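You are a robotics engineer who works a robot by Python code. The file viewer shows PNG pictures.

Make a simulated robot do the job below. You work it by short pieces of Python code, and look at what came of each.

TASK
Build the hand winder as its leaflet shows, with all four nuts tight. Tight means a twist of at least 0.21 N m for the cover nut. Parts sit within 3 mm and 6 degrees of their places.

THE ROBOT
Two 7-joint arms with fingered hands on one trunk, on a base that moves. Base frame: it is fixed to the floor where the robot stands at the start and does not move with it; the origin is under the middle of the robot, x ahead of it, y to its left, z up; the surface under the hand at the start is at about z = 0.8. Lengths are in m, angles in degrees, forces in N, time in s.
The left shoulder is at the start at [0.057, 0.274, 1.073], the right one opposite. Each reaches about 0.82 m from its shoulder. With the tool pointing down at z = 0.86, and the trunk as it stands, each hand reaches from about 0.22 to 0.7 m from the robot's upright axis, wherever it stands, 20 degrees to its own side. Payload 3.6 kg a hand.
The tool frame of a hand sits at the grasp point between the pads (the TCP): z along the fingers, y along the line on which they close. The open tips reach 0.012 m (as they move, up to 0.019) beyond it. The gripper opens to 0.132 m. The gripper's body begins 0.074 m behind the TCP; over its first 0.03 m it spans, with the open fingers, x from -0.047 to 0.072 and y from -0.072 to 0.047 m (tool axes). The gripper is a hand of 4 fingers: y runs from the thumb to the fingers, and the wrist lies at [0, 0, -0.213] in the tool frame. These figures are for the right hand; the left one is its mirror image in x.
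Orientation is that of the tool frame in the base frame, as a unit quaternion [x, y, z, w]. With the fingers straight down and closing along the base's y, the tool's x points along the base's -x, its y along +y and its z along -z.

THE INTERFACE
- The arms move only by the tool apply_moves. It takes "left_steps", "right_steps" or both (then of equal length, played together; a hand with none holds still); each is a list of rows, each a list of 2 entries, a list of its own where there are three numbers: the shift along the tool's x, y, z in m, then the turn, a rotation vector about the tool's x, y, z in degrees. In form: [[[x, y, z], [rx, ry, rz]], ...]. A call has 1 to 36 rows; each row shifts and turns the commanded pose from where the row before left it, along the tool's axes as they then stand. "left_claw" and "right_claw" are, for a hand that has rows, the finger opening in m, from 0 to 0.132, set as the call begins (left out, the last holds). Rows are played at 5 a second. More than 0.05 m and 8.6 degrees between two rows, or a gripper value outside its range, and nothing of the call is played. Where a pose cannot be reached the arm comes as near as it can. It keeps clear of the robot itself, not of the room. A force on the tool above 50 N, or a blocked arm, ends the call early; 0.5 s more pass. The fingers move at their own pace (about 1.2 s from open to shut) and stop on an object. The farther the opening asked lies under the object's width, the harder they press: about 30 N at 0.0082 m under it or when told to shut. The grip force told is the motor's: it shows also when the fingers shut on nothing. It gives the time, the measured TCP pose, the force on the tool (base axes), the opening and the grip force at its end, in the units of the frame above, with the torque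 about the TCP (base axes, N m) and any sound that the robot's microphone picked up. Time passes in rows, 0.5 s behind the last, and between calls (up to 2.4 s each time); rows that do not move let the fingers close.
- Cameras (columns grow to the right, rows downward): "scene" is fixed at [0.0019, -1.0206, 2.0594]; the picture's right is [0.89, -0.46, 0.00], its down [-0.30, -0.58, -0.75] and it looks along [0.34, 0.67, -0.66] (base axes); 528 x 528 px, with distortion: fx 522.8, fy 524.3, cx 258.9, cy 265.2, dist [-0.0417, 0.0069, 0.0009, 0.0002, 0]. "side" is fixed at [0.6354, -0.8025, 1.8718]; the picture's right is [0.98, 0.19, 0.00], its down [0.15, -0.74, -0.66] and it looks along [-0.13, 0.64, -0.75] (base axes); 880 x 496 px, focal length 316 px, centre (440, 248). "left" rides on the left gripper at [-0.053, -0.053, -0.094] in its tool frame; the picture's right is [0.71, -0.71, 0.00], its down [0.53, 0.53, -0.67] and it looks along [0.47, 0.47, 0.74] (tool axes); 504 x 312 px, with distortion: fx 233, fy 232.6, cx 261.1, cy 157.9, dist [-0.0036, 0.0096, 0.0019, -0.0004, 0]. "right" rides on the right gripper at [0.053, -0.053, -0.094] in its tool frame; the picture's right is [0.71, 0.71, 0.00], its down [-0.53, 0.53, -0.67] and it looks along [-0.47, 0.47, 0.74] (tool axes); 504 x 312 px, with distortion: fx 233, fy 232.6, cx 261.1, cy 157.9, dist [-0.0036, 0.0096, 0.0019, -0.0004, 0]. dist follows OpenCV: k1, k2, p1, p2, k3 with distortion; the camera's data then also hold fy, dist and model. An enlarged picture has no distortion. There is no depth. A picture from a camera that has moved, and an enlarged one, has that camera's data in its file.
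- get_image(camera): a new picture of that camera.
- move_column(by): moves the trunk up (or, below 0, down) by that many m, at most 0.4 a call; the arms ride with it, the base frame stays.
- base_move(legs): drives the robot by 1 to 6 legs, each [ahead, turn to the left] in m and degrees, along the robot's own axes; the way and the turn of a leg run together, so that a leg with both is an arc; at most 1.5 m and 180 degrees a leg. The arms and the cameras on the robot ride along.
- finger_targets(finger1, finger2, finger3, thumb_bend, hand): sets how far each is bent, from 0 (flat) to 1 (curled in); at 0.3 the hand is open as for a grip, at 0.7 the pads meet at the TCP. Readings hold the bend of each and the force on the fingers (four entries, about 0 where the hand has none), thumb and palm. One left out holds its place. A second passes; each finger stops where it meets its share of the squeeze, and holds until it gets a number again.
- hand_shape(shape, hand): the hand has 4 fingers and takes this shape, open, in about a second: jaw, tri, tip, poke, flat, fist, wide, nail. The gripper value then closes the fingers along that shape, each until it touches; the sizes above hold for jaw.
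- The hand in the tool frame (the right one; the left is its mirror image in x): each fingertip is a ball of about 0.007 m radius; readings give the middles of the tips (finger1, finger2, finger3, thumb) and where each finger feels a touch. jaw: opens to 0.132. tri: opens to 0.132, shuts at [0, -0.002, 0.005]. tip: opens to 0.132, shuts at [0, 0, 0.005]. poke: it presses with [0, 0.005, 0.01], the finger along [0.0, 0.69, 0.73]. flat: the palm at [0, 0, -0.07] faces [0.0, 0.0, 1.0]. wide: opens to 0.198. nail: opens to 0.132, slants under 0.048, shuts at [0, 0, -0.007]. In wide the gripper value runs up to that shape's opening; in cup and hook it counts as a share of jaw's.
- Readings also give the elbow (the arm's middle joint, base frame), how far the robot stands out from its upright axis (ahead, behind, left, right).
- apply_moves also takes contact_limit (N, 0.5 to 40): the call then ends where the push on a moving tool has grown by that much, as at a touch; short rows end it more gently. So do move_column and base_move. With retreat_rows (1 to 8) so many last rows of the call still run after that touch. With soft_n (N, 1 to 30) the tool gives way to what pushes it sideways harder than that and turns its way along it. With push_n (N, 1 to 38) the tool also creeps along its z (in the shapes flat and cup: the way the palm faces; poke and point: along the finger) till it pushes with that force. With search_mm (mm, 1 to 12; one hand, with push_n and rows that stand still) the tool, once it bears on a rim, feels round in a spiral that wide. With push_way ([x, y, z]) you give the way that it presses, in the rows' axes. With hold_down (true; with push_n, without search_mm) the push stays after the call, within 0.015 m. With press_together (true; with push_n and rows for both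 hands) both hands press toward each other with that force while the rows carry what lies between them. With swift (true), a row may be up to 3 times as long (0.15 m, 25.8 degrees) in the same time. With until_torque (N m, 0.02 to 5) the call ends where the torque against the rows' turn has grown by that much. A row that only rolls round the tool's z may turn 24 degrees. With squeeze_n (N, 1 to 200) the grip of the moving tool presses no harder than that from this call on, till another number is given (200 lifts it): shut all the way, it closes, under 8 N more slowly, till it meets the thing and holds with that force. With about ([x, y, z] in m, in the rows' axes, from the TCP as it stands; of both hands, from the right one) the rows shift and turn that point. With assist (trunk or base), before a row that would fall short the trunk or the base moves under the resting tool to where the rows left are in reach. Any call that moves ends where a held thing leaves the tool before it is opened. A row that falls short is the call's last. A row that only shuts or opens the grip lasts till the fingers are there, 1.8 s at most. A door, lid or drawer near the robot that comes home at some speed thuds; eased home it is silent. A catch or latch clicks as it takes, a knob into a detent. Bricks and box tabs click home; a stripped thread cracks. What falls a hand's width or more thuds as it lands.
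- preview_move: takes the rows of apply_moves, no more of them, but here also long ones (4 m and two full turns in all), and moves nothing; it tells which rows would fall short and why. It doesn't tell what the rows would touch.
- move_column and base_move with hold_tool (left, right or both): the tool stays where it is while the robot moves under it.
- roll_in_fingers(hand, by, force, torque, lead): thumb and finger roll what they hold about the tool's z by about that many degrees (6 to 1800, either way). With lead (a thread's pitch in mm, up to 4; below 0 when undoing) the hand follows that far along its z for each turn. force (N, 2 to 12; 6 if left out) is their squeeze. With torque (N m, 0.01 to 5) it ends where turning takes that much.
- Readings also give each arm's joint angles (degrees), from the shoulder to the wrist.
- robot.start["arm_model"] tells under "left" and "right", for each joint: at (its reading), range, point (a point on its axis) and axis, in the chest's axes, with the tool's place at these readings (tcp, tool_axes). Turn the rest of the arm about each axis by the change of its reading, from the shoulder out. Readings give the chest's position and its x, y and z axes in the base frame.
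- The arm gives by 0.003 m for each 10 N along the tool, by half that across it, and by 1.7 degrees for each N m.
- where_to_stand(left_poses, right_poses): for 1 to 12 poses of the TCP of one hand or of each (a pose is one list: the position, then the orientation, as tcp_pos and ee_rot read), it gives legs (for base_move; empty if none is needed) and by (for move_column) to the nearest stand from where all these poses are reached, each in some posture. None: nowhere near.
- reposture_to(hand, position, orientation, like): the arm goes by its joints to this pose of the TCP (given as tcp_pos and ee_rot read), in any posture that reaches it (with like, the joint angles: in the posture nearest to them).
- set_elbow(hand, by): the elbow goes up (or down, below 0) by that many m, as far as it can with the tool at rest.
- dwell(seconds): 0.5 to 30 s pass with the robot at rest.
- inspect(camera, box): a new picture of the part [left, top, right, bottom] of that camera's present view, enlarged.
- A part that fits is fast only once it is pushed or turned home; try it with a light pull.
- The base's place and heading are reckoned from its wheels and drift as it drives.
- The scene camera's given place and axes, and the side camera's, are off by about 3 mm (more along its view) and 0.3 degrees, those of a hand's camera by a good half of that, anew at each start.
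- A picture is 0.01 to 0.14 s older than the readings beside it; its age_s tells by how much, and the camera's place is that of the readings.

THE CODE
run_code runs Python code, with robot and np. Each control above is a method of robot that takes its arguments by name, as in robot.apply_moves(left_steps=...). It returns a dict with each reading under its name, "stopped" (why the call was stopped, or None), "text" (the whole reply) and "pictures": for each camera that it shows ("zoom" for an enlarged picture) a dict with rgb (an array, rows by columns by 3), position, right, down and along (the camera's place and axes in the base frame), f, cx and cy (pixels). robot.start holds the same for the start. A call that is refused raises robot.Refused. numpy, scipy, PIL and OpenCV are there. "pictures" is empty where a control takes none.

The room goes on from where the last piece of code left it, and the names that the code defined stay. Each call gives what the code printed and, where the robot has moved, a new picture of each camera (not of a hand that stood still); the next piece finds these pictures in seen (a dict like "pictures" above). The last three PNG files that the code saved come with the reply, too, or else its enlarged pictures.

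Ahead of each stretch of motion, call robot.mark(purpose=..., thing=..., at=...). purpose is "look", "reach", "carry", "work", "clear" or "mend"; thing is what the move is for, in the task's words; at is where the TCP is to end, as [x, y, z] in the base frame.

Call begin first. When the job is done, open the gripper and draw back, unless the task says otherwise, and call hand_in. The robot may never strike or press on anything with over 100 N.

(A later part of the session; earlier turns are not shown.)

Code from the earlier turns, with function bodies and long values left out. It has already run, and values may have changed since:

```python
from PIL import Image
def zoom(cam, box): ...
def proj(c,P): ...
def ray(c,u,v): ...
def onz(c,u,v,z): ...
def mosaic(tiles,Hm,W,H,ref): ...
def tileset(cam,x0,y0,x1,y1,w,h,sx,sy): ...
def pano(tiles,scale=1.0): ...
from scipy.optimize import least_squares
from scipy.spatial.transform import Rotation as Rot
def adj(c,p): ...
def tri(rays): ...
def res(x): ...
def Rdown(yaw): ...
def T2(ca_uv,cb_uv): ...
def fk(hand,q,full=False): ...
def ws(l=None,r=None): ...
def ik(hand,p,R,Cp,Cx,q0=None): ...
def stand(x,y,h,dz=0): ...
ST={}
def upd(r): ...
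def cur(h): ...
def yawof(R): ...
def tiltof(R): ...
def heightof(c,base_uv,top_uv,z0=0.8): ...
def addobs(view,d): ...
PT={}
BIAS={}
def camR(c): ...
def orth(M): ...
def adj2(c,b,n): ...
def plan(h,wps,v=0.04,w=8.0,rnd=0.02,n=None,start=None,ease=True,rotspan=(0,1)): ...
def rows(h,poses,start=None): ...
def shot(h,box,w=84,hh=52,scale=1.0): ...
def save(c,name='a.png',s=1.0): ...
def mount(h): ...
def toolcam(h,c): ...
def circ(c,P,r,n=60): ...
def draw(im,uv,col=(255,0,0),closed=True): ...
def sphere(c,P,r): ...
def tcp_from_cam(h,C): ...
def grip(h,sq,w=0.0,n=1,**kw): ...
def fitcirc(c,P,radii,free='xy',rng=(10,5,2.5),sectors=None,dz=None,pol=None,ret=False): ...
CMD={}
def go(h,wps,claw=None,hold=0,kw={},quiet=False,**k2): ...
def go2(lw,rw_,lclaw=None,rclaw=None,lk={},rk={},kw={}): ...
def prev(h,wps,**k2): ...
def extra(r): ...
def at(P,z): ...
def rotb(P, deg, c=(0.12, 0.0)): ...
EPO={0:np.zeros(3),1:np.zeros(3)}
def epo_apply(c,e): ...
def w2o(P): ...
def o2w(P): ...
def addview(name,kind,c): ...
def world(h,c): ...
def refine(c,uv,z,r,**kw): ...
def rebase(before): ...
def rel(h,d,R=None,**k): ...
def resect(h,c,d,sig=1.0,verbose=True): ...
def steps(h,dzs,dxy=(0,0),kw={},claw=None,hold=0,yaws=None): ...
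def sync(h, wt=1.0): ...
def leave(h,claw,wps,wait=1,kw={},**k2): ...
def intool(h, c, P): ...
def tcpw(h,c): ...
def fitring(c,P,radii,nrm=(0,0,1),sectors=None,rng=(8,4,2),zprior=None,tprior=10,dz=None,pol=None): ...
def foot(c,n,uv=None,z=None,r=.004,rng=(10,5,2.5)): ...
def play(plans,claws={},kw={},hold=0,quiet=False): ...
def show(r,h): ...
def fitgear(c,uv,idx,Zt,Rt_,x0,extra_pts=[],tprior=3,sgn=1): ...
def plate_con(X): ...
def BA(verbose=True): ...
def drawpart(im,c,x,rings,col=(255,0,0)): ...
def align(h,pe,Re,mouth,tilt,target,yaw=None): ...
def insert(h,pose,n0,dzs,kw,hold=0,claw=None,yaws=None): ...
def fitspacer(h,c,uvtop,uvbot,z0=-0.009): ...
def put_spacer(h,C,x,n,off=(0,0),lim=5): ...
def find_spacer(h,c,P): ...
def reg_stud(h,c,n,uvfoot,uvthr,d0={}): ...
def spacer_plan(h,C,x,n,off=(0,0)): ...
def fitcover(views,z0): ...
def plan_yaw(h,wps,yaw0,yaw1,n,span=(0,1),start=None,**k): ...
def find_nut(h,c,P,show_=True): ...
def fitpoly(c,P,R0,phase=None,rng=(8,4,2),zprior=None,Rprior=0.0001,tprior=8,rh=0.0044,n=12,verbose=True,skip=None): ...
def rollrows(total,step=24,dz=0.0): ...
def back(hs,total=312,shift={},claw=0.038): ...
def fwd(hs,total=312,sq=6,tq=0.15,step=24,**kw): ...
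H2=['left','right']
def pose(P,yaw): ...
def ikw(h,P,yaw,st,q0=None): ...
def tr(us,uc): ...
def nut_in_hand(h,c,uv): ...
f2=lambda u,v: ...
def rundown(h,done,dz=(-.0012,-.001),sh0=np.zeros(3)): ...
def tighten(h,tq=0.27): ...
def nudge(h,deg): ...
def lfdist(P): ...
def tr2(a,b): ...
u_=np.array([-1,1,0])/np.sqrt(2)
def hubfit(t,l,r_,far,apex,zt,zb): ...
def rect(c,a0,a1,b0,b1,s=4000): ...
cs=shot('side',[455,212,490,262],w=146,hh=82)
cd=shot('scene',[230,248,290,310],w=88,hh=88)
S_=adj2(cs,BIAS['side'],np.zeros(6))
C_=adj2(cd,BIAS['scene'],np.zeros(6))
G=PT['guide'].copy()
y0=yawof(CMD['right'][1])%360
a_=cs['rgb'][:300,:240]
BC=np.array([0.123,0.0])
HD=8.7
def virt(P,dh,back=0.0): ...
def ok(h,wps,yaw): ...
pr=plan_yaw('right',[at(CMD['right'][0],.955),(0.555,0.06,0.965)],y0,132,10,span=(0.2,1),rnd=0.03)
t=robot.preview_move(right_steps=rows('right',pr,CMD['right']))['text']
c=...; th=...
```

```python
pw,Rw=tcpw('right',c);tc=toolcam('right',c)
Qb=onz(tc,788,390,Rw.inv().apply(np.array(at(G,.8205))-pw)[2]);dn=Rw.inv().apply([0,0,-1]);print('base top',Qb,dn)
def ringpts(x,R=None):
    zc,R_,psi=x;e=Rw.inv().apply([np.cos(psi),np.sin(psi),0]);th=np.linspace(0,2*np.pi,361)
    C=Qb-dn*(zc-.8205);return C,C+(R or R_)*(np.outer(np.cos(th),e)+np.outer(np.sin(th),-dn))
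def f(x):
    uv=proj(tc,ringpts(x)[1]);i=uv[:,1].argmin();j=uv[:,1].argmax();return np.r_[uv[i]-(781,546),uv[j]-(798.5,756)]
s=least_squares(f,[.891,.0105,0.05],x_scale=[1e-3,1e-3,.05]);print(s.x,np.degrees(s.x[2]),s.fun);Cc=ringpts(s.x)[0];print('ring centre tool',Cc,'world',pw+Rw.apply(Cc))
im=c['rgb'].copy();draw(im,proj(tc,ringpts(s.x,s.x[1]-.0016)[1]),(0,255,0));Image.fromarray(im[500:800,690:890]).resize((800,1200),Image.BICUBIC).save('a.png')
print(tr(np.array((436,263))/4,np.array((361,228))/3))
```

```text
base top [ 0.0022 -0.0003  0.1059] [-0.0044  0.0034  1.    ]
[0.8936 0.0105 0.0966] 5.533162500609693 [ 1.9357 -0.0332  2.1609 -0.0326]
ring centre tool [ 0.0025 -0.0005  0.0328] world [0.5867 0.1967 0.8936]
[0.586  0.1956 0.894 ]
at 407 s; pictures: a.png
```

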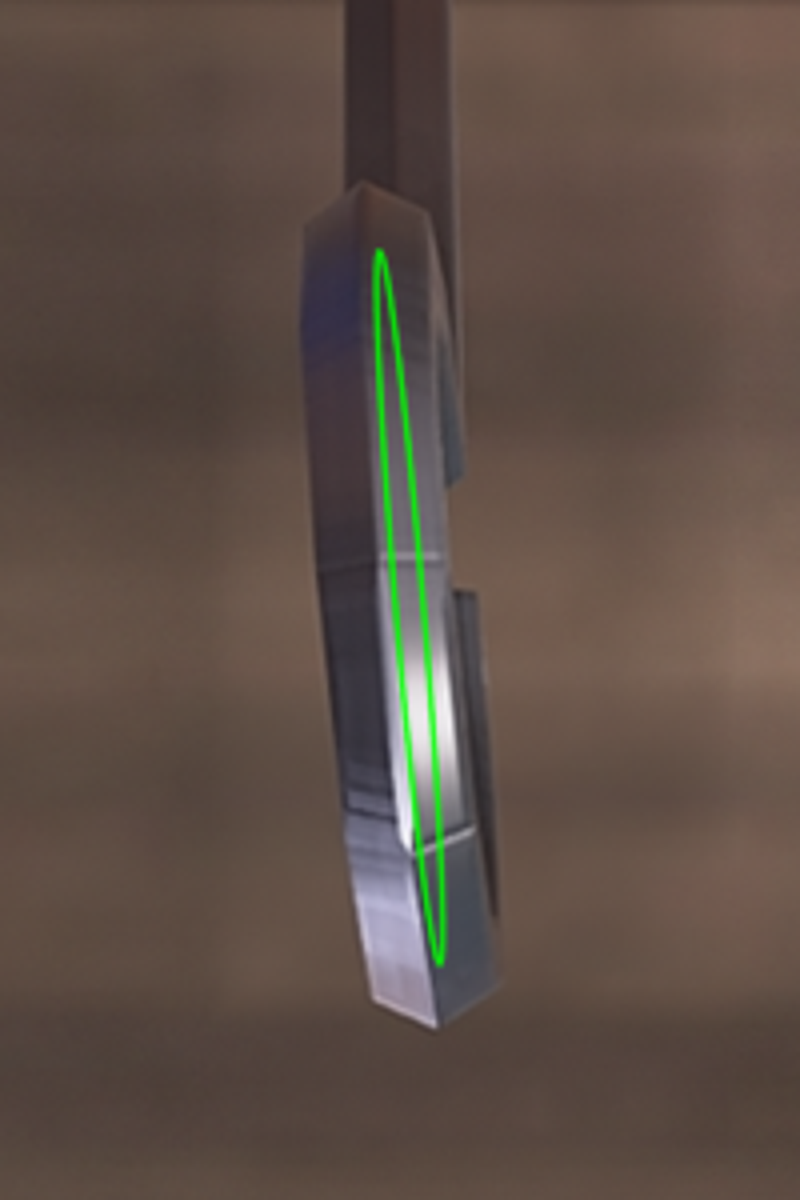

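```python
d=Rw.apply([.0024,-.0007,.0328-.0048]);print(d)
p0=CMD['right'][0]
r=go('right',[(p0+d,yawof(CMD['right'][1])+5.5)],n=4,claw=0.022,kw=dict(contact_limit=3))
c=shot('right',[205,20,315,185]);pw,Rw=tcpw('right',c);tc=toolcam('right',c)
im=(255*(c['rgb']/255.)**.7).astype(np.uint8)
draw(im,proj(tc,np.array([0,0,.005])+.0105*(np.outer(np.cos(th),u_)+np.outer(np.sin(th),[0,0,1]))),(0,255,0));draw(im,circ(tc,np.array([0,0,.005+.0733]),.01));Image.fromarray(im).save('a.png')
```

```text
[ 0.0023 -0.0012 -0.028 ]
right t 409.1  p [0.5868 0.1969 0.8984] yaw 140.5 tilt [ 0.11 -0.04] F [0.6, -0.4, 0.8] M [-0.03, 0.0, -0.01] w 0.0222 gf 0.1
   tips [[17.4, -0.7, 5.4], [1.1, 19.4, 6.2], [-19.1, 0.0, 6.5], [-0.2, -17.7, 5.0]] ff [0.1, 0.0, 0.1, 0.0, 0.0, 0.0] q [103.7, 6.8, -73.1, 49.4, -85.0, 92.3, 29.4]
   meas-cmd mm [-1.1  2.3 -1.6]
at 409 s; pictures: scene, right, side, a.png
```

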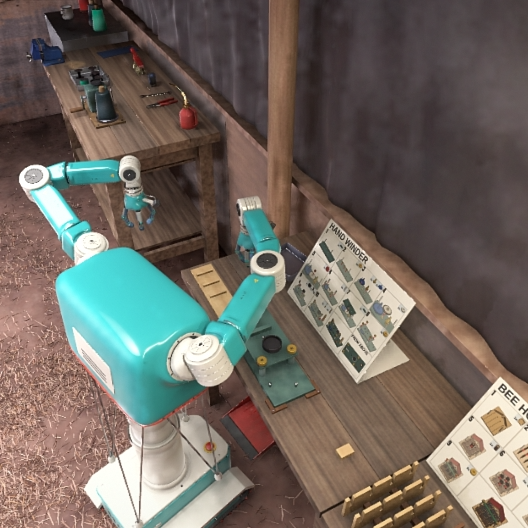

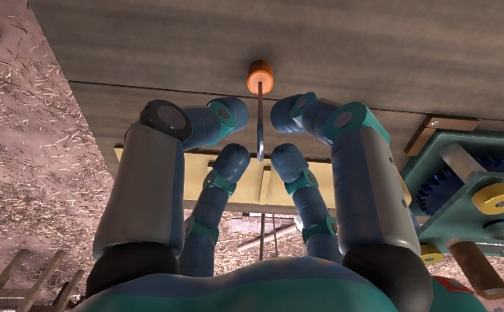

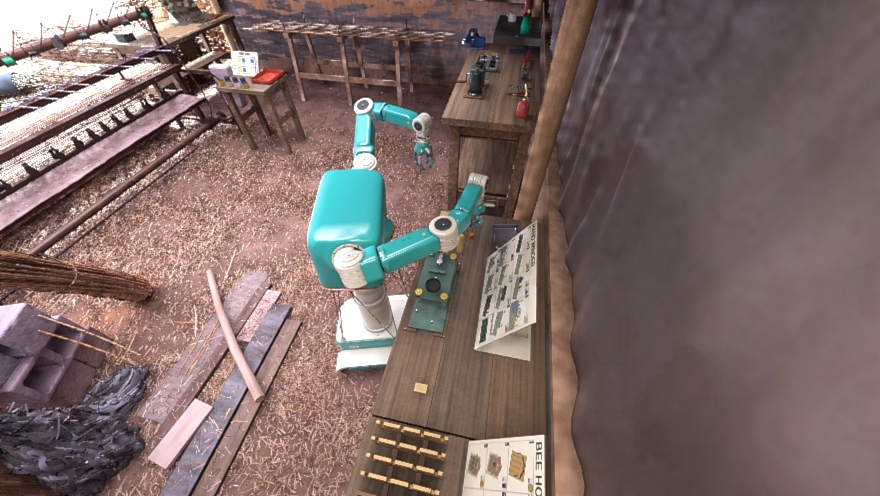

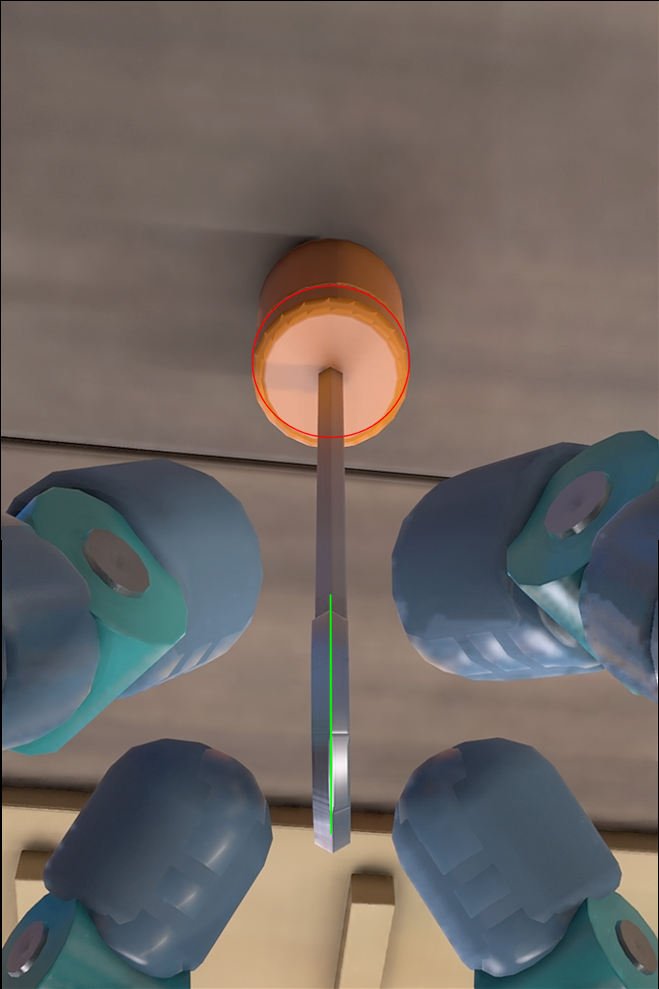

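```python
d=Rw.apply(.0018*u_);r=go('right',[(CMD['right'][0]+[d[0],d[1],0],None)],n=1)
r=grip('right',6,n=2)
c=shot('right',[205,20,315,185]);tc=toolcam('right',c)
im=(255*(c['rgb']/255.)**.7).astype(np.uint8)
draw(im,proj(tc,np.array([0,0,.005])+.0105*(np.outer(np.cos(th),u_)+np.outer(np.sin(th),[0,0,1]))),(0,255,0));draw(im,circ(tc,np.array([0,0,.005+.0733]),.01));Image.fromarray(im).save('a.png')
```

```text
right t 409.6  p [0.5854 0.1977 0.8976] yaw 140.5 tilt [0.15 0.07] F [-0.4, 0.1, -0.3] M [-0.01, -0.01, -0.01] w 0.0218 gf 0.0
   tips [[18.4, 0.3, 5.6], [-0.4, 18.0, 5.6], [-17.6, 0.2, 4.8], [-0.2, -17.7, 5.0]] ff [0.1, 0.0, 0.0, 0.0, 0.1, 0.0] q [103.7, 6.9, -73.1, 49.9, -84.9, 92.3, 29.8]
   meas-cmd mm [-0.8  3.3 -2.4]
right t 410.9  p [0.5851 0.1974 0.8978] yaw 140.5 tilt [0.15 0.07] F [0.0, 0.0, 0.2] M [0.01, 0.01, -0.02] w 0.002 gf 5.6
   tips [[7.7, -0.5, 3.6], [0.3, 8.4, 5.7], [-9.9, -1.0, 5.0], [0.6, -5.6, 4.6]] ff [4.8, 8.2, 8.0, 0.0, 5.5, 0.1] q [103.7, 7.0, -73.1, 50.1, -84.9, 92.3, 30.0]
  >> left_mean force: [-0.09, -0.04, -0.03]
  >> right_mean force: [-0.01, 0.06, 0.29]
  >> right_touch: [[0.0053, -0.0026, 0.0084], [-0.0019, 0.0038, 0.006], [-0.0055, 0.0012, 0.0054], [0.0011, -0.0055, 0.0061]]
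at 411 s; pictures: scene, right, side, a.png
```

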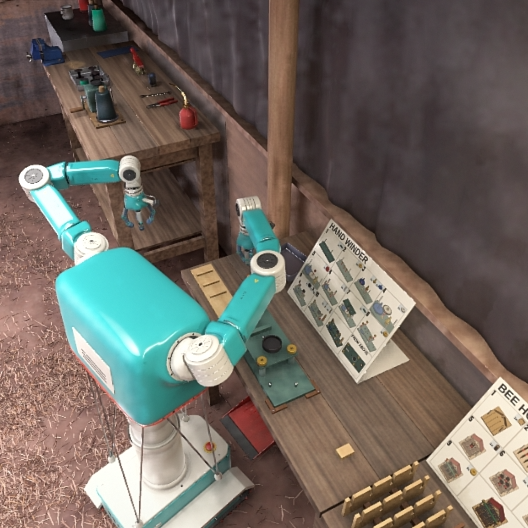

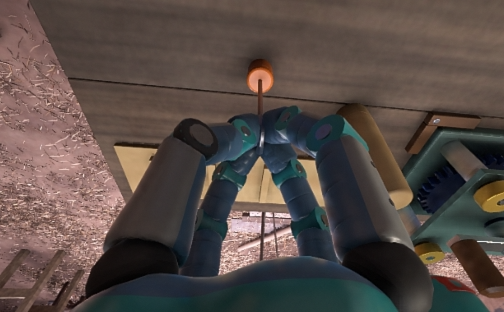

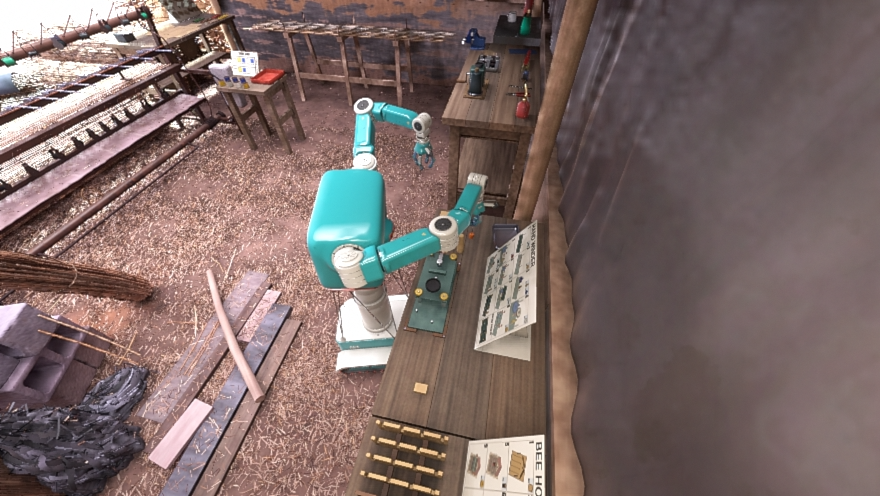

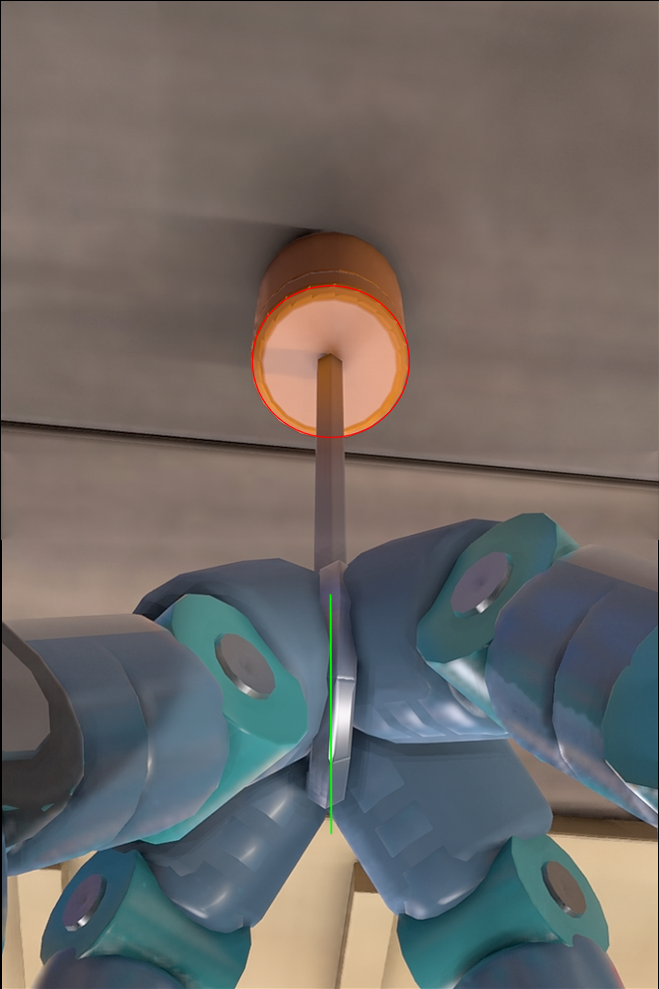

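```python
robot.mark(purpose='carry',thing='wire guide',at=at(PT['P1'],.912))
r=steps('right',[.004,.008,.008,.005])
c=shot('right',[205,20,315,185]);tc=toolcam('right',c)
im=(255*(c['rgb']/255.)**.7).astype(np.uint8)
draw(im,proj(tc,np.array([0,0,.005])+.0105*(np.outer(np.cos(th),u_)+np.outer(np.sin(th),[0,0,1]))),(0,255,0));draw(im,circ(tc,np.array([0,0,.005+.0733]),.01));Image.fromarray(im).save('a.png')
cs=shot('side',[455,205,490,255],w=146,hh=82);a_=cs['rgb'][:300,:240];Image.fromarray(a_).resize((a_.shape[1]*3,a_.shape[0]*3),Image.BICUBIC).save('side.png')
```

```text
right t 412.2  p [0.5842 0.1968 0.9232] yaw 140.5 tilt [ 0.11 -0.04] F [-0.3, -0.1, 0.6] M [0.01, -0.02, -0.04] w 0.002 gf 5.4
   tips [[8.1, -0.7, 5.1], [0.3, 8.4, 5.7], [-8.6, -0.5, 6.0], [0.3, -6.6, 4.7]] ff [4.8, 8.5, 8.4, 0.0, 5.4, 0.0] q [106.1, 7.3, -71.9, 48.8, -83.7, 94.4, 29.3]
   meas-cmd mm [-2.   2.4 -1.8]
  >> right_touch: [[0.0053, -0.0012, 0.0067], [-0.0021, 0.0032, 0.0061], [-0.0067, 0.0009, 0.0046], [0.0021, -0.0048, 0.0071]]
at 412 s; pictures: scene, right, side, a.png, side.png
```

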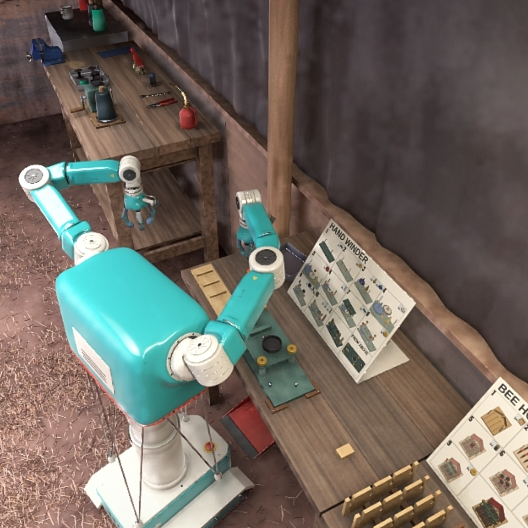

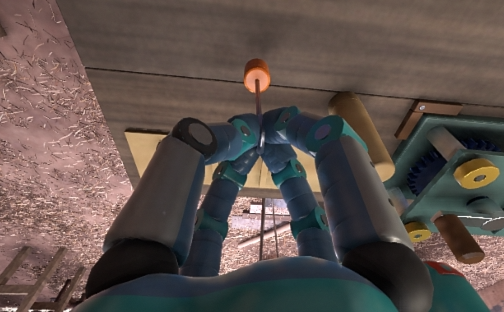

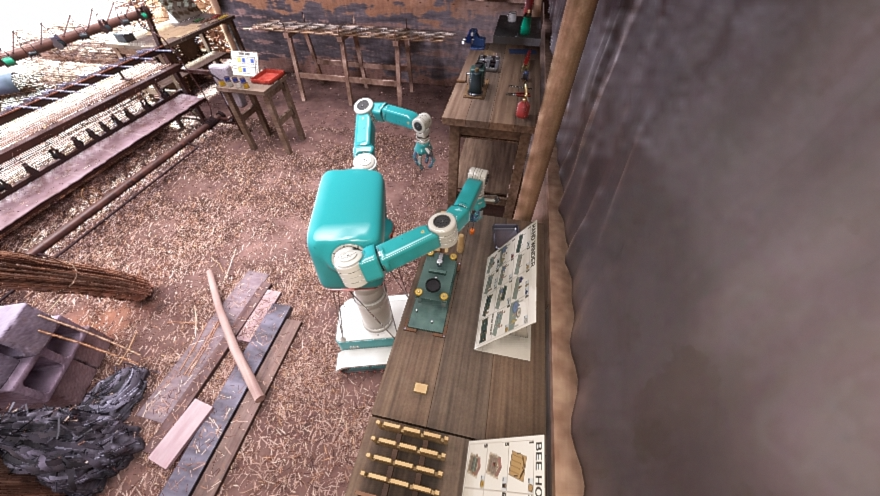

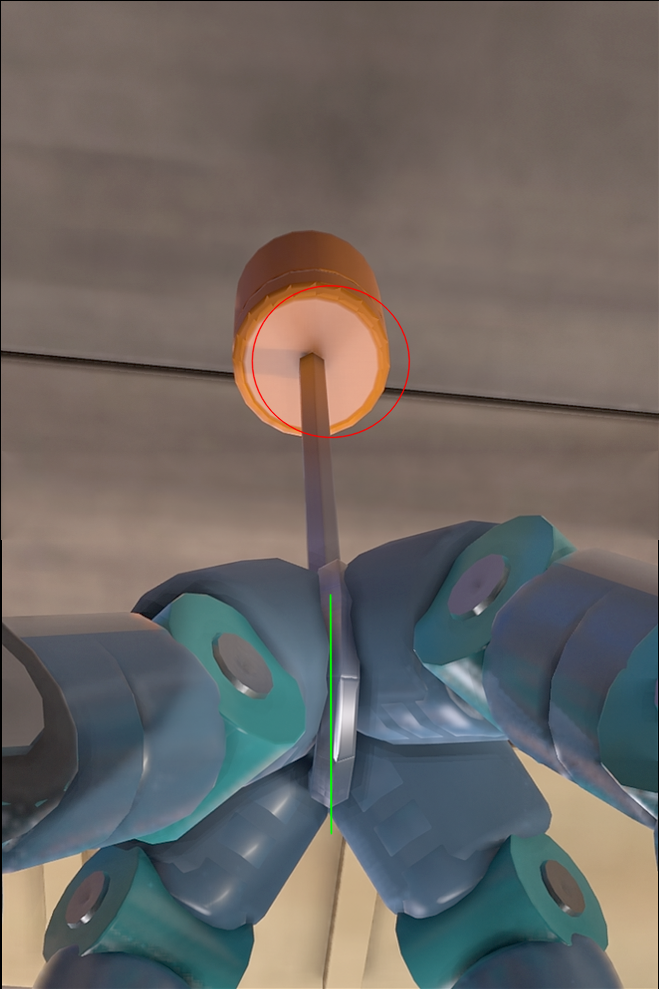

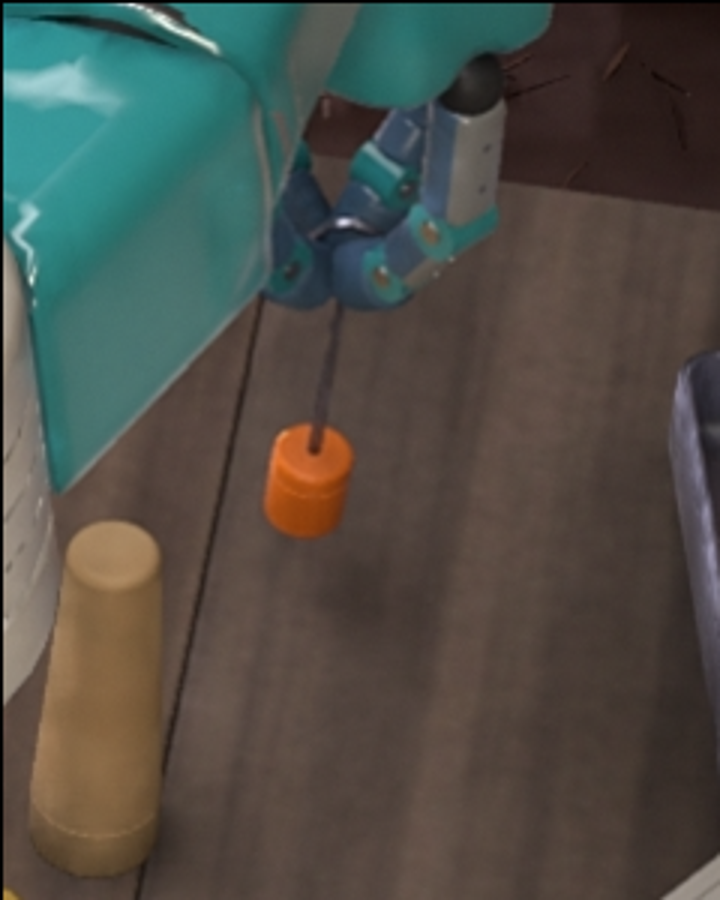

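```python
wps=[(0.598,0.175,0.975),(0.605,0.09,1.0),((0.585,0.0,1.0),100)]
if prev('right',wps,rnd=0.03):
    r=go('right',wps,rnd=0.03,v=0.03)
    before={h:cur(h) for h in H2}
    r=upd(robot.base_move(legs=[[0,-15.5]]));show(r,'right');extra(r);print(ST['robot x, y, heading']);rebase(before)
    EPO[4]=np.zeros(3);EP=4
    CMD['right']=(cur('right')[0],CMD['right'][1])
    wps=[(0.545,-0.245,0.995),(0.45,-0.243,0.96),(at(PT['P1'],.940),46)]
    print(prev('right',wps,rnd=0.04))
    c=shot('right',[205,20,315,185]);Image.fromarray((255*(c['rgb']/255.)**.7).astype(np.uint8)).save('a.png')
```

```text
every row is in reach
right t 414.7  p [0.583  0.0018 0.9994] yaw 99.7 tilt [ 0.03 -0.32] F [0.3, 0.4, -0.2] M [0.0, -0.04, -0.01] w 0.0014 gf 6.1
   tips [[8.1, -0.7, 5.1], [0.3, 8.4, 5.7], [-8.6, -0.5, 6.0], [0.3, -6.6, 4.7]] ff [3.3, 9.5, 10.0, 0.1, 4.8, 0.0] q [102.8, 46.0, -66.8, 95.3, -73.8, 100.2, 80.1]
   meas-cmd mm [-2.   1.8 -0.6]
  >> right_touch: [[0.0066, -0.0014, 0.0087], [-0.0019, 0.0042, 0.0062], [-0.0046, 0.0011, 0.0053], [0.0018, -0.0046, 0.0073]]
right t 416.6  p [ 0.571  -0.1109  0.9986] yaw 84.2 tilt [ 0.08 -0.08] F [-0.1, 0.6, -0.7] M [0.03, 0.03, -0.04] w 0.0016 gf 5.8
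   tips [[8.1, -0.7, 5.1], [0.3, 8.4, 5.7], [-8.4, 0.1, 4.3], [0.0, -5.0, 3.9]] ff [3.6, 8.6, 8.0, 0.0, 3.7, 0.0] q [102.6, 46.1, -66.7, 95.5, -73.9, 99.9, 80.1]
  >> right_touch: [[0.0069, -0.0019, 0.0101], [-0.0015, 0.0043, 0.0057], [-0.0042, 0.0025, 0.005], [0.003, -0.0047, 0.0088]]
[0.1193, 0.0003, 0.6]
every row is in reach
True
at 417 s; pictures: scene, right, left, side, a.png
```

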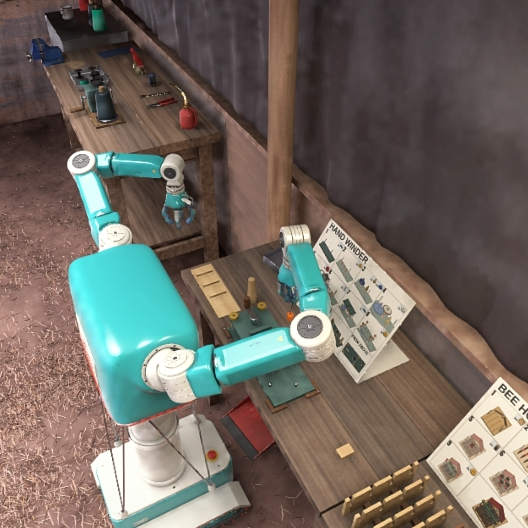

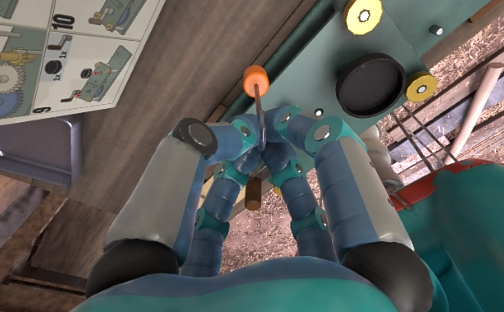

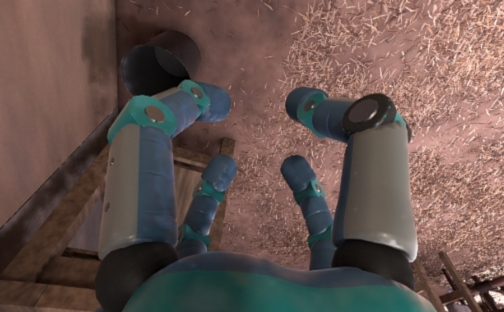

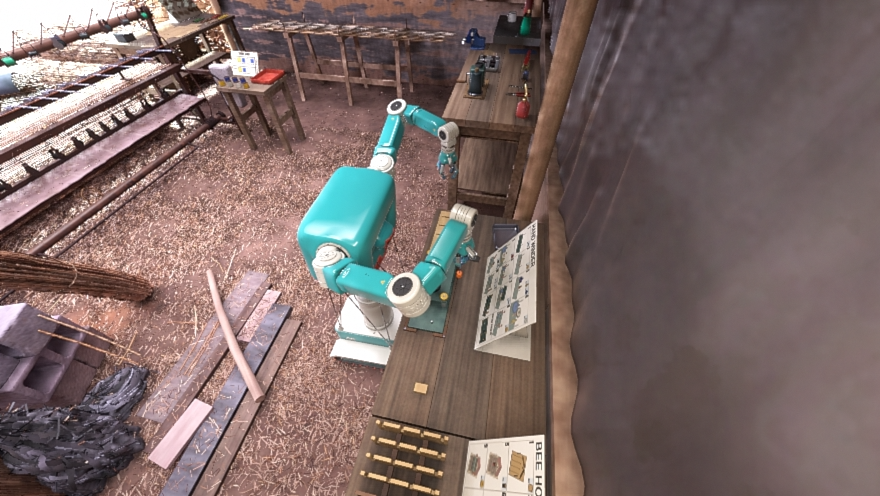

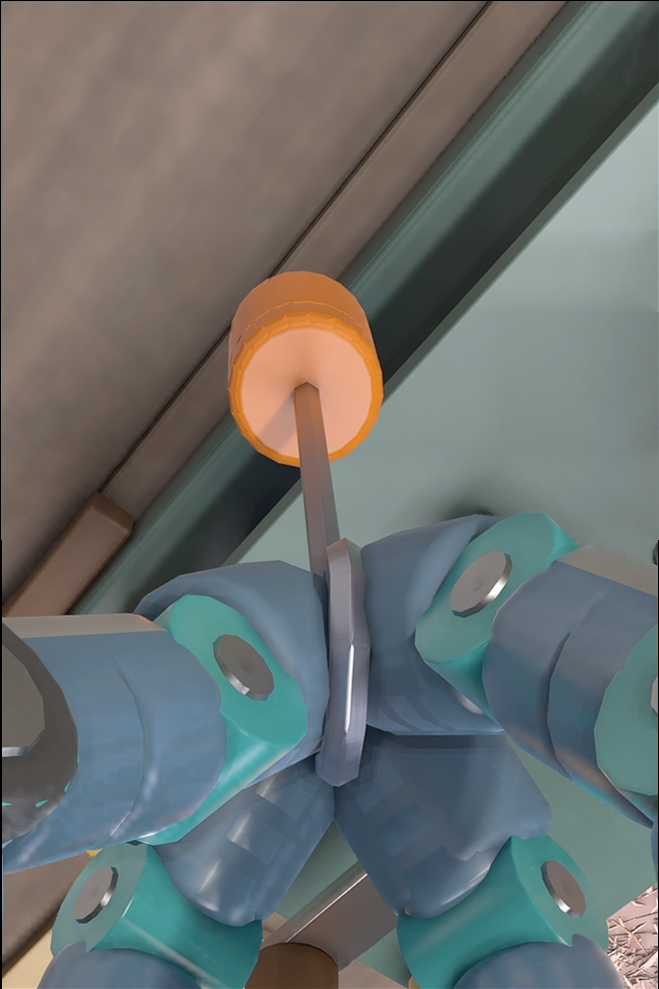

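```python
wps=[(0.545,-0.245,0.995),(0.45,-0.243,0.96),(at(PT['P1'],.940)+np.array([.002,-.004,0]),46)]
r=go('right',wps,rnd=0.04,v=0.03)
cr=shot('right',[100,0,440,200]);cw=world('right',cr);im=(255*(cr['rgb']/255.)**.7).astype(np.uint8)
for n in('S1','S2','S3','S4'): draw(im,circ(cw,np.array(at(PT[n],.8785)),.003));print(n,proj(cw,np.array(at(PT[n],.8785))).round())
for n,z in(('P1',.825),('P2',.825),('j3',.8066)):
    if n in PT: draw(im,circ(cw,np.array(at(PT[n],z)),.003));print(n,proj(cw,np.array(at(PT[n],z))).round())
print(im.shape);Image.fromarray(im).save('a.png')
```

```text
right t 419.3  p [ 0.4359 -0.2377  0.9398] yaw 45.8 tilt [ 0.3  -0.12] F [-0.2, -1.3, 0.4] M [-0.03, 0.03, 0.02] w 0.0026 gf 6.2
   tips [[8.3, 1.0, 4.8], [0.4, 8.3, 5.2], [-8.4, 0.1, 4.3], [0.0, -5.0, 3.9]] ff [4.0, 9.0, 8.2, 0.0, 4.4, 0.1] q [92.4, 77.8, -64.7, 137.7, -70.3, 89.6, 126.2]
   meas-cmd mm [-1.2  1.2 -0.2]
  >> right_touch: [[0.0062, -0.003, 0.0121], [-0.001, 0.004, 0.005], [-0.004, 0.0011, 0.0052], [0.0017, -0.0038, 0.009]]
S1 [ 950. 1513.]
S2 [ 538. 1508.]
S3 [970. 867.]
S4 [288. 855.]
P1 [961. 392.]
P2 [465. 126.]
(1200, 2033, 3)
at 419 s; pictures: scene, right, side
```

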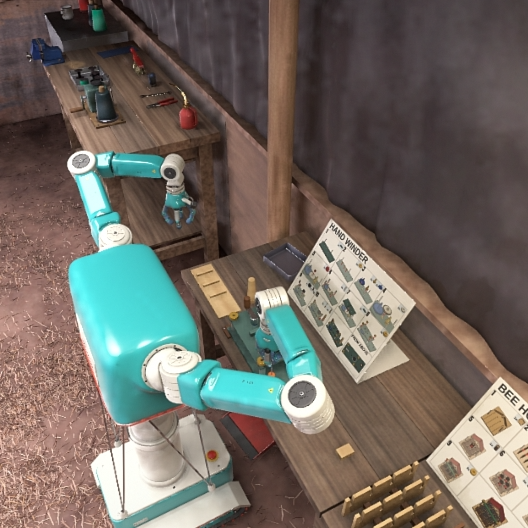

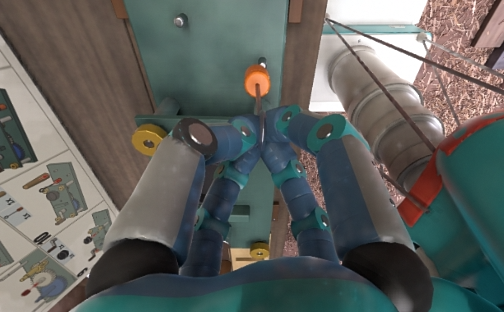

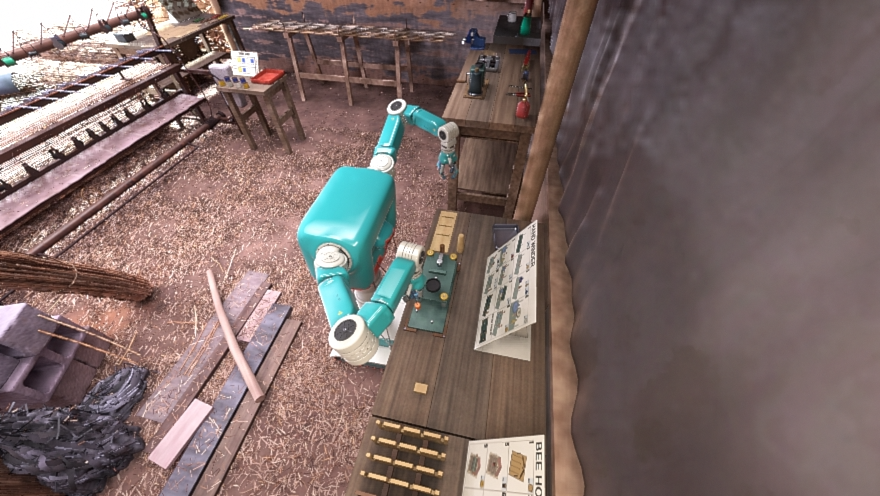

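```python
Image.fromarray(im[:1000,150:1350]).save('a.png')
cs=shot('side',[398,280,448,325],w=146,hh=82);a_=cs['rgb'][:280,:300];Image.fromarray(a_).resize((a_.shape[1]*4,a_.shape[0]*4),Image.BICUBIC).save('side.png')
cd=shot('scene',[240,340,300,400],w=88,hh=88);a_=cd['rgb'][:380,:380];Image.fromarray(a_).resize((a_.shape[1]*3,a_.shape[0]*3),Image.BICUBIC).save('scene.png')
```

```text
at 419 s; pictures: a.png, side.png, scene.png
```

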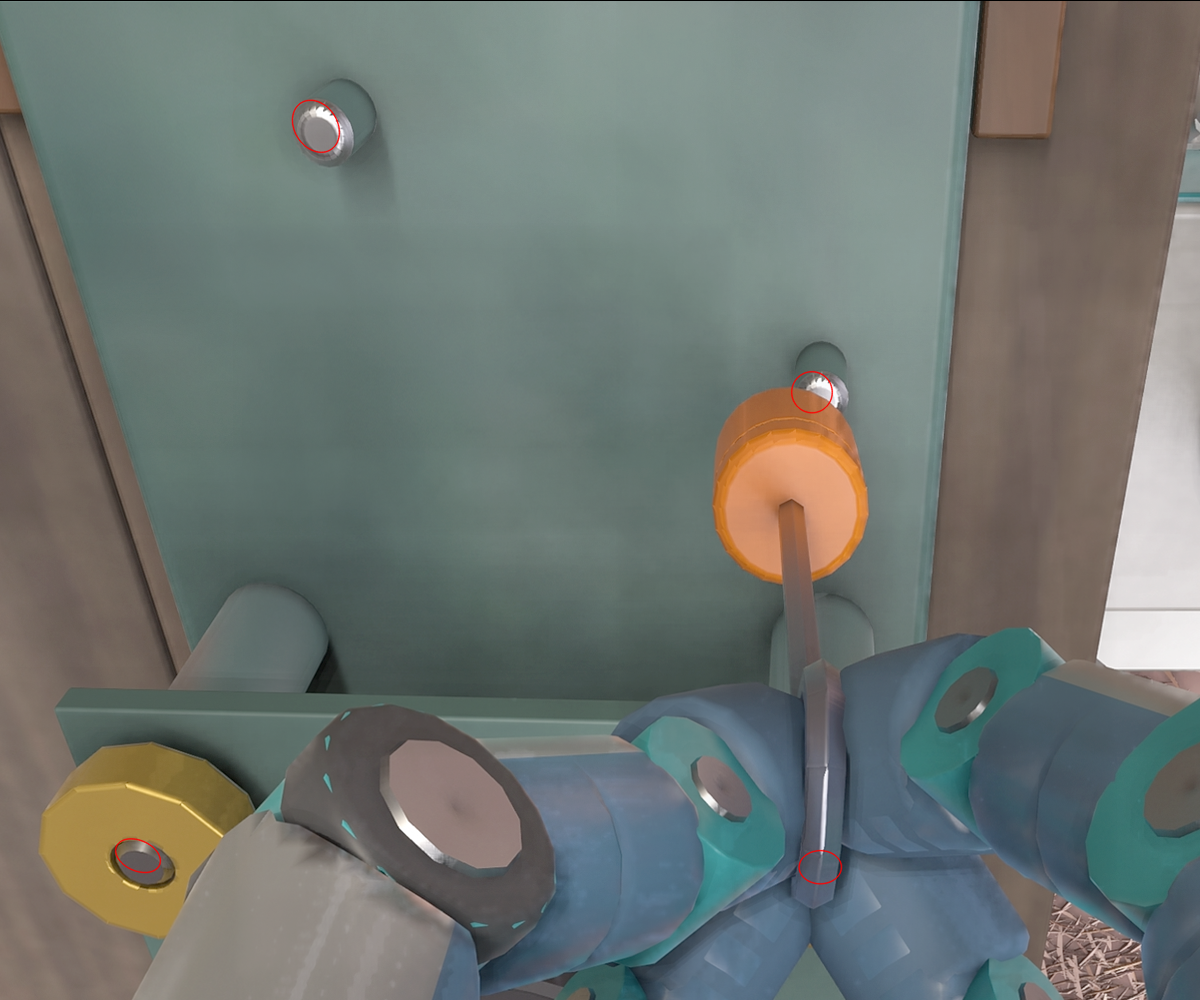

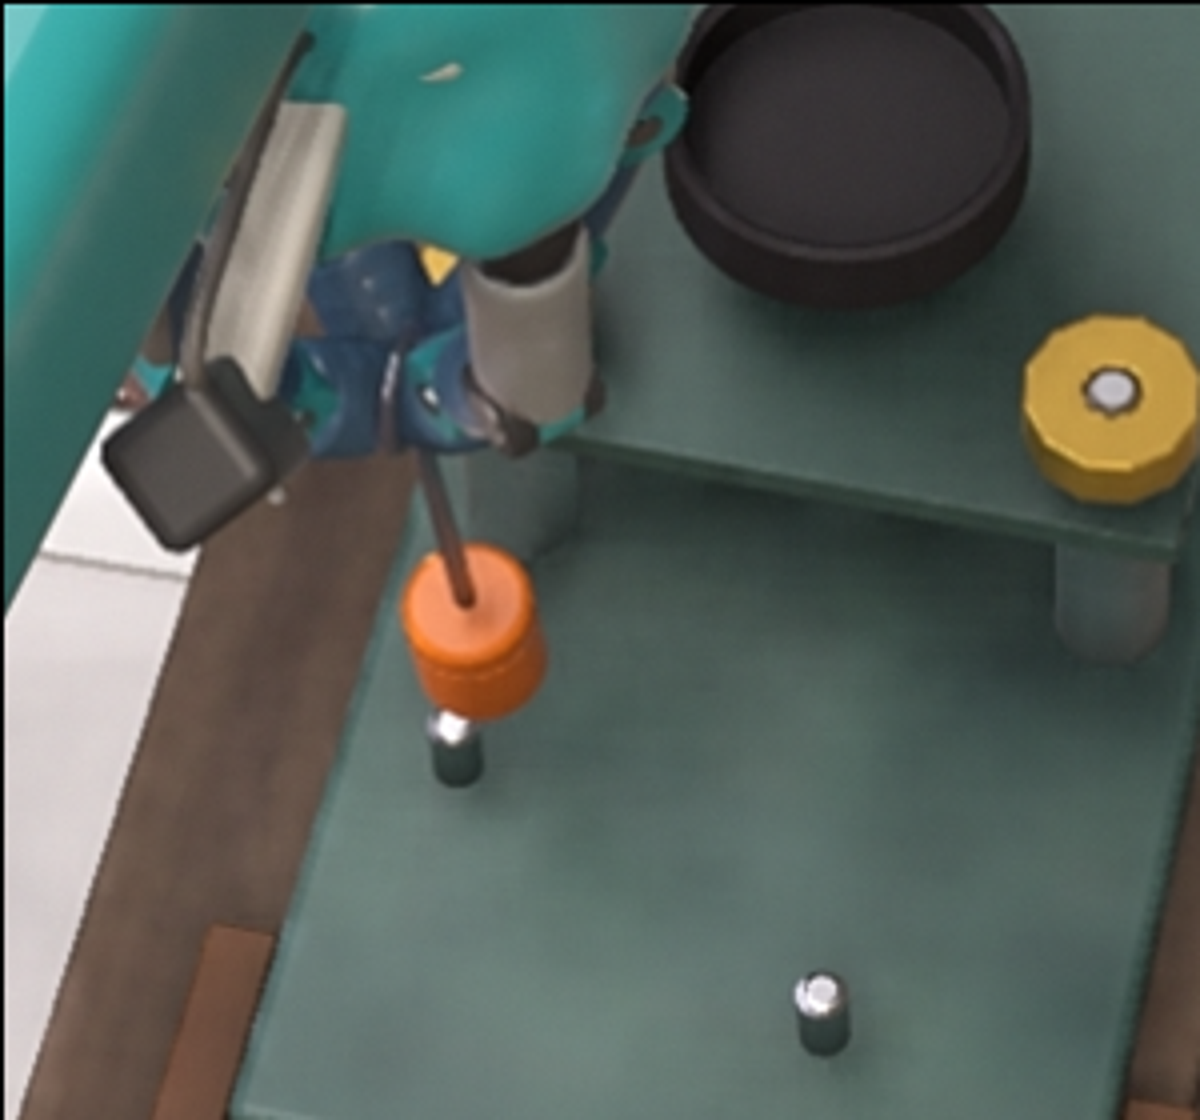

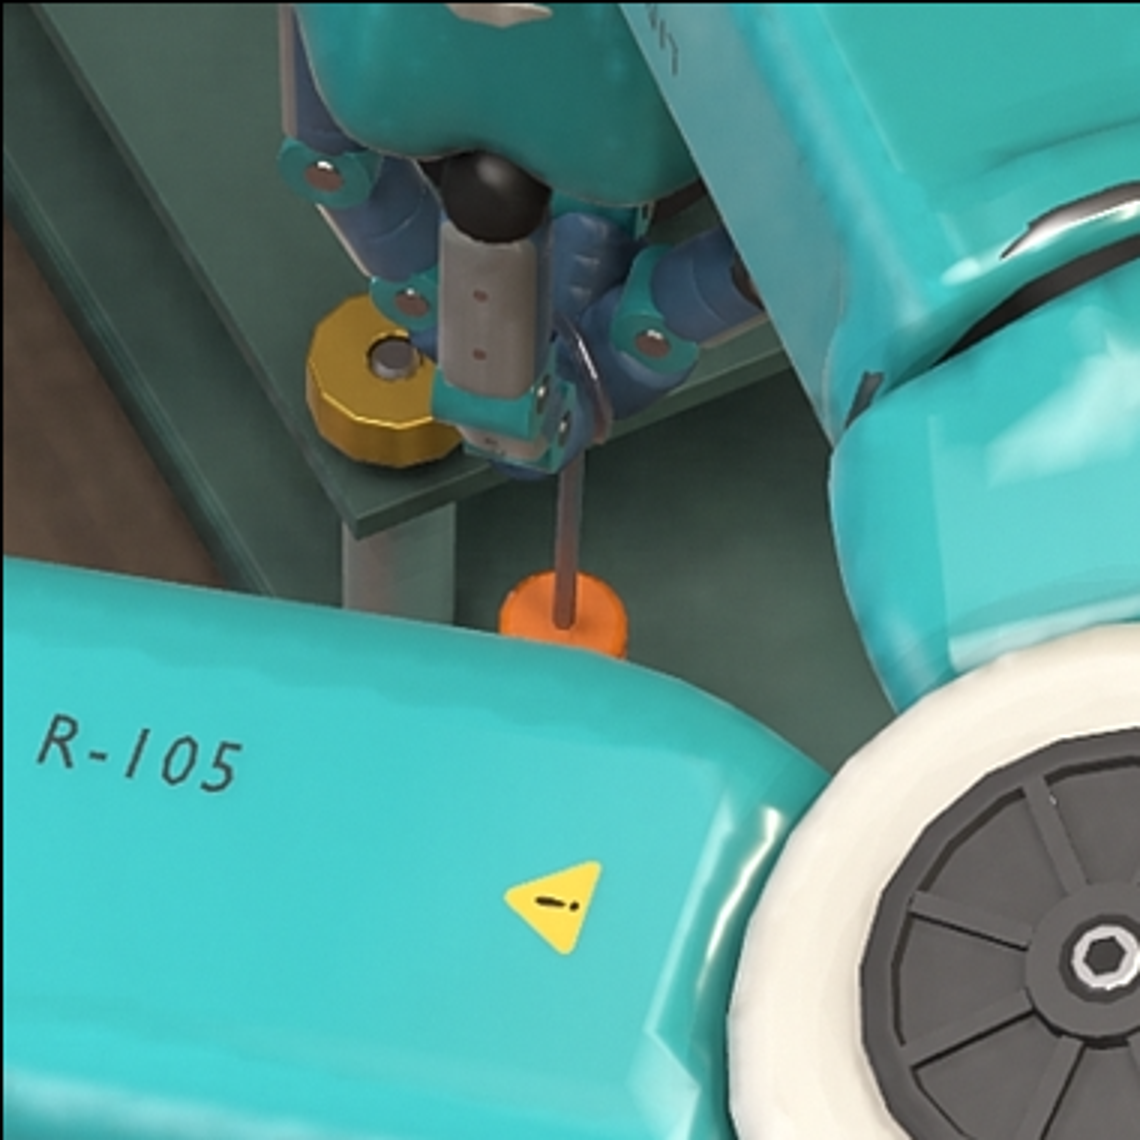

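```python
Cr=resect('right',cr,{tuple(at(PT['P2'],.8255)):(471,133),tuple(at(PT['P1'],.8255)):(972,397),tuple(at(PT['S4'],.8785)):(289,863)},1.5)
pe,Re=tcp_from_cam('right',Cr);print(pe,yawof(Re),tiltof(Re))
S_=adj2(cs,BIAS['side'],np.zeros(6));C_=adj2(cd,BIAS['scene'],np.zeros(6))
es=np.array([np.array(u)/4-.375-proj(S_,np.array(P)) for u,P in(((453,722),at(PT['P1'],.8255)),((822,992),at(PT['P2'],.8255)),((1112,389),at(PT['S4'],.8785)))]);print(es);es=es.mean(0)
ec=np.array((393,358))/3-.33-proj(C_,np.array(at(PT['S3'],.8785)));print(ec)
def gm(x):
    Rg=Rot.from_rotvec([x[3],x[4],0])*Rot.from_euler('z',x[5]);return x[:3],Rg.apply([0,0,-1]),Rg.apply([1,0,0]),Rg.apply([0,1,0])
TH=np.linspace(0,2*np.pi,721)
def cir(C,a,b,r): return C+r*(np.outer(np.cos(TH),a)+np.outer(np.sin(TH),b))
def lin(c,A,B,u):
    a=proj(c,A);b=proj(c,B);t=(b-a)/np.linalg.norm(b-a);return (u-a)@np.array([-t[1],t[0]])
def gfit(obs,x0):
    def f(x):
        C,n,e,g=gm(x);B=C+.0733*n;M=C+.095*n;out=[]
        out+=list(proj(Cr,B)-obs['B']);uv=proj(Cr,cir(B+.001*n,e,g,.0101));out+=[(uv[:,0].max()-uv[:,0].min()-obs['W'])*1.0]
        uv=proj(Cr,cir(M-.0005*n,e,g,.0100));out+=[uv[:,1].min()-obs['apex']]
        uv=proj(Cr,cir(C,e,n,.0105));out+=list((uv[uv[:,1].argmin()]-obs['rn'])/[1,3])+list((uv[uv[:,1].argmax()]-obs['rf'])/[1,3])
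        if 'sB' in obs: out+=list((proj(S_,B)+es-obs['sB'])*1.5)+[lin(S_,C,B,obs['sW']-es)*1.5]
        if 'cB' in obs: out+=list((proj(C_,B)+ec-obs['cB'])*1.0)+[lin(C_,C,B,obs['cW']-ec)*1.0]
        return np.array(out)
    s=least_squares(f,x0,x_scale=[1e-3]*3+[.01]*3);print('res',s.fun.round(1));C,n,e,g=gm(s.x)
    print('C',C,'n',n,'tilt %.1f'%np.degrees(np.arccos(-n[2])),'ring dir %.1f'%np.degrees(s.x[5]),'mouth',C+.095*n);return s.x
obs=dict(B=(941,510),W=155,apex=387,rn=(972,658),rf=(961,908),sB=np.array((466,602))/4-.375,sW=np.array((425,455))/4-.375,cB=np.array((564,622))/3-.33,cW=np.array((572,450))/3-.33)
x0=np.r_[pe+[0,-.004,-.005],0,0,-np.pi/2]
xg=gfit(obs,x0);xh=gfit({k:v for k,v in obs.items() if k[0] not in 'sc'},x0)
C,n,e,g=gm(xg);print('in tool',Re.inv().apply(C-pe),Re.inv().apply(n))
```

```text
resect [ 0.8  0.  -1.4] [-0.08 -0.07 -0.  ] res [-0.3 -1.  -1.8  1.1  1.7 -0.2]
[ 0.4361 -0.2365  0.9387] 45.65345807941273 [ 0.3268 -0.3039]
[[-0.208  -1.7732]
 [ 0.3584 -1.6892]
 [ 0.2693 -2.3497]]
[-0.641 -1.43 ]
res [-0.6 -0.2  1.9  0.1 -0.1  0.2 -0.1 -0.2  0.2 -0.4 -0.5 -1.6  0.9 -0.9]
C [ 0.4355 -0.2423  0.9341] n [ 0.0439  0.1142 -0.9925] tilt 7.0 ring dir -93.8 mouth [ 0.4397 -0.2315  0.8398]
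res [ 0.  -0.3  0.7  0.3 -0.   0.7  0.  -0.7]
C [ 0.4355 -0.2414  0.9329] n [ 0.0435  0.1099 -0.993 ] tilt 6.8 ring dir -93.8 mouth [ 0.4396 -0.231   0.8385]
in tool [ 0.0046 -0.0036  0.0046] [-0.1122  0.0562  0.9921]
at 419 s; pictures: none, as the robot has not moved
```

```python
xg=(2*xg+xh)/3
def galign(xg,pe,Re,z):
    C,n,e,g=gm(xg);Rg=Rot.from_rotvec([xg[3],xg[4],0])*Rot.from_euler('z',xg[5]);dR=Rot.from_euler('z',-90.6,degrees=True)*Rg.inv()
    M=C+.095*n;pn=np.array(at(PT['P1'],z))+dR.apply(pe-M)
    return CMD['right'][0]+pn-pe,dR*CMD['right'][1]
a=galign(xg,pe,Re,0.8305);print(a[0],yawof(a[1]),tiltof(a[1]))
pl=plan('right',[a],start=CMD['right'],n=4)
t=robot.preview_move(right_steps=rows('right',pl+[(a[0]-[0,0,.02],a[1])],CMD['right']))['text'];print(t.split('\n')[0])
if t.startswith('every'):
    r=play({'right':pl},{},dict(contact_limit=3))
    cr=shot('right',[100,0,440,200]);im=(255*(cr['rgb']/255.)**.7).astype(np.uint8);Image.fromarray(im[:1000,150:1350]).save('a.png')
    cs=shot('side',[398,280,448,325],w=146,hh=82);a_=cs['rgb'][:280,:300];Image.fromarray(a_).resize((a_.shape[1]*4,a_.shape[0]*4),Image.BICUBIC).save('side.png')
    cd=shot('scene',[240,340,300,400],w=88,hh=88);a_=cd['rgb'][:380,:380];Image.fromarray(a_).resize((a_.shape[1]*3,a_.shape[0]*3),Image.BICUBIC).save('scene.png')
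```

```text
[ 0.4365 -0.2312  0.9311] 49.337014261425644 [-2.1455 -6.5915]
every row is in reach
right t 420.6  p [ 0.4351 -0.2305  0.9308] yaw 49.0 tilt [-1.98 -6.43] F [-0.4, 0.2, 0.8] M [-0.02, 0.0, -0.02] w 0.002 gf 4.6
   tips [[8.1, 0.2, 5.3], [-0.1, 7.3, 5.5], [-6.9, 0.2, 4.9], [-0.3, -6.1, 4.3]] ff [0.0, 6.8, 5.8, 0.0, 2.9, 0.0] q [95.2, 70.8, -69.2, 135.5, -71.0, 94.0, 127.3]
   meas-cmd mm [-1.4  0.7 -0.3]
  >> right_touch: [-, [0.0003, 0.0031, 0.0048], [-0.0032, 0.0015, 0.0044], [0.0014, -0.0035, 0.0072]]
at 421 s; pictures: scene, right, side, a.png, side.png, scene.png
```

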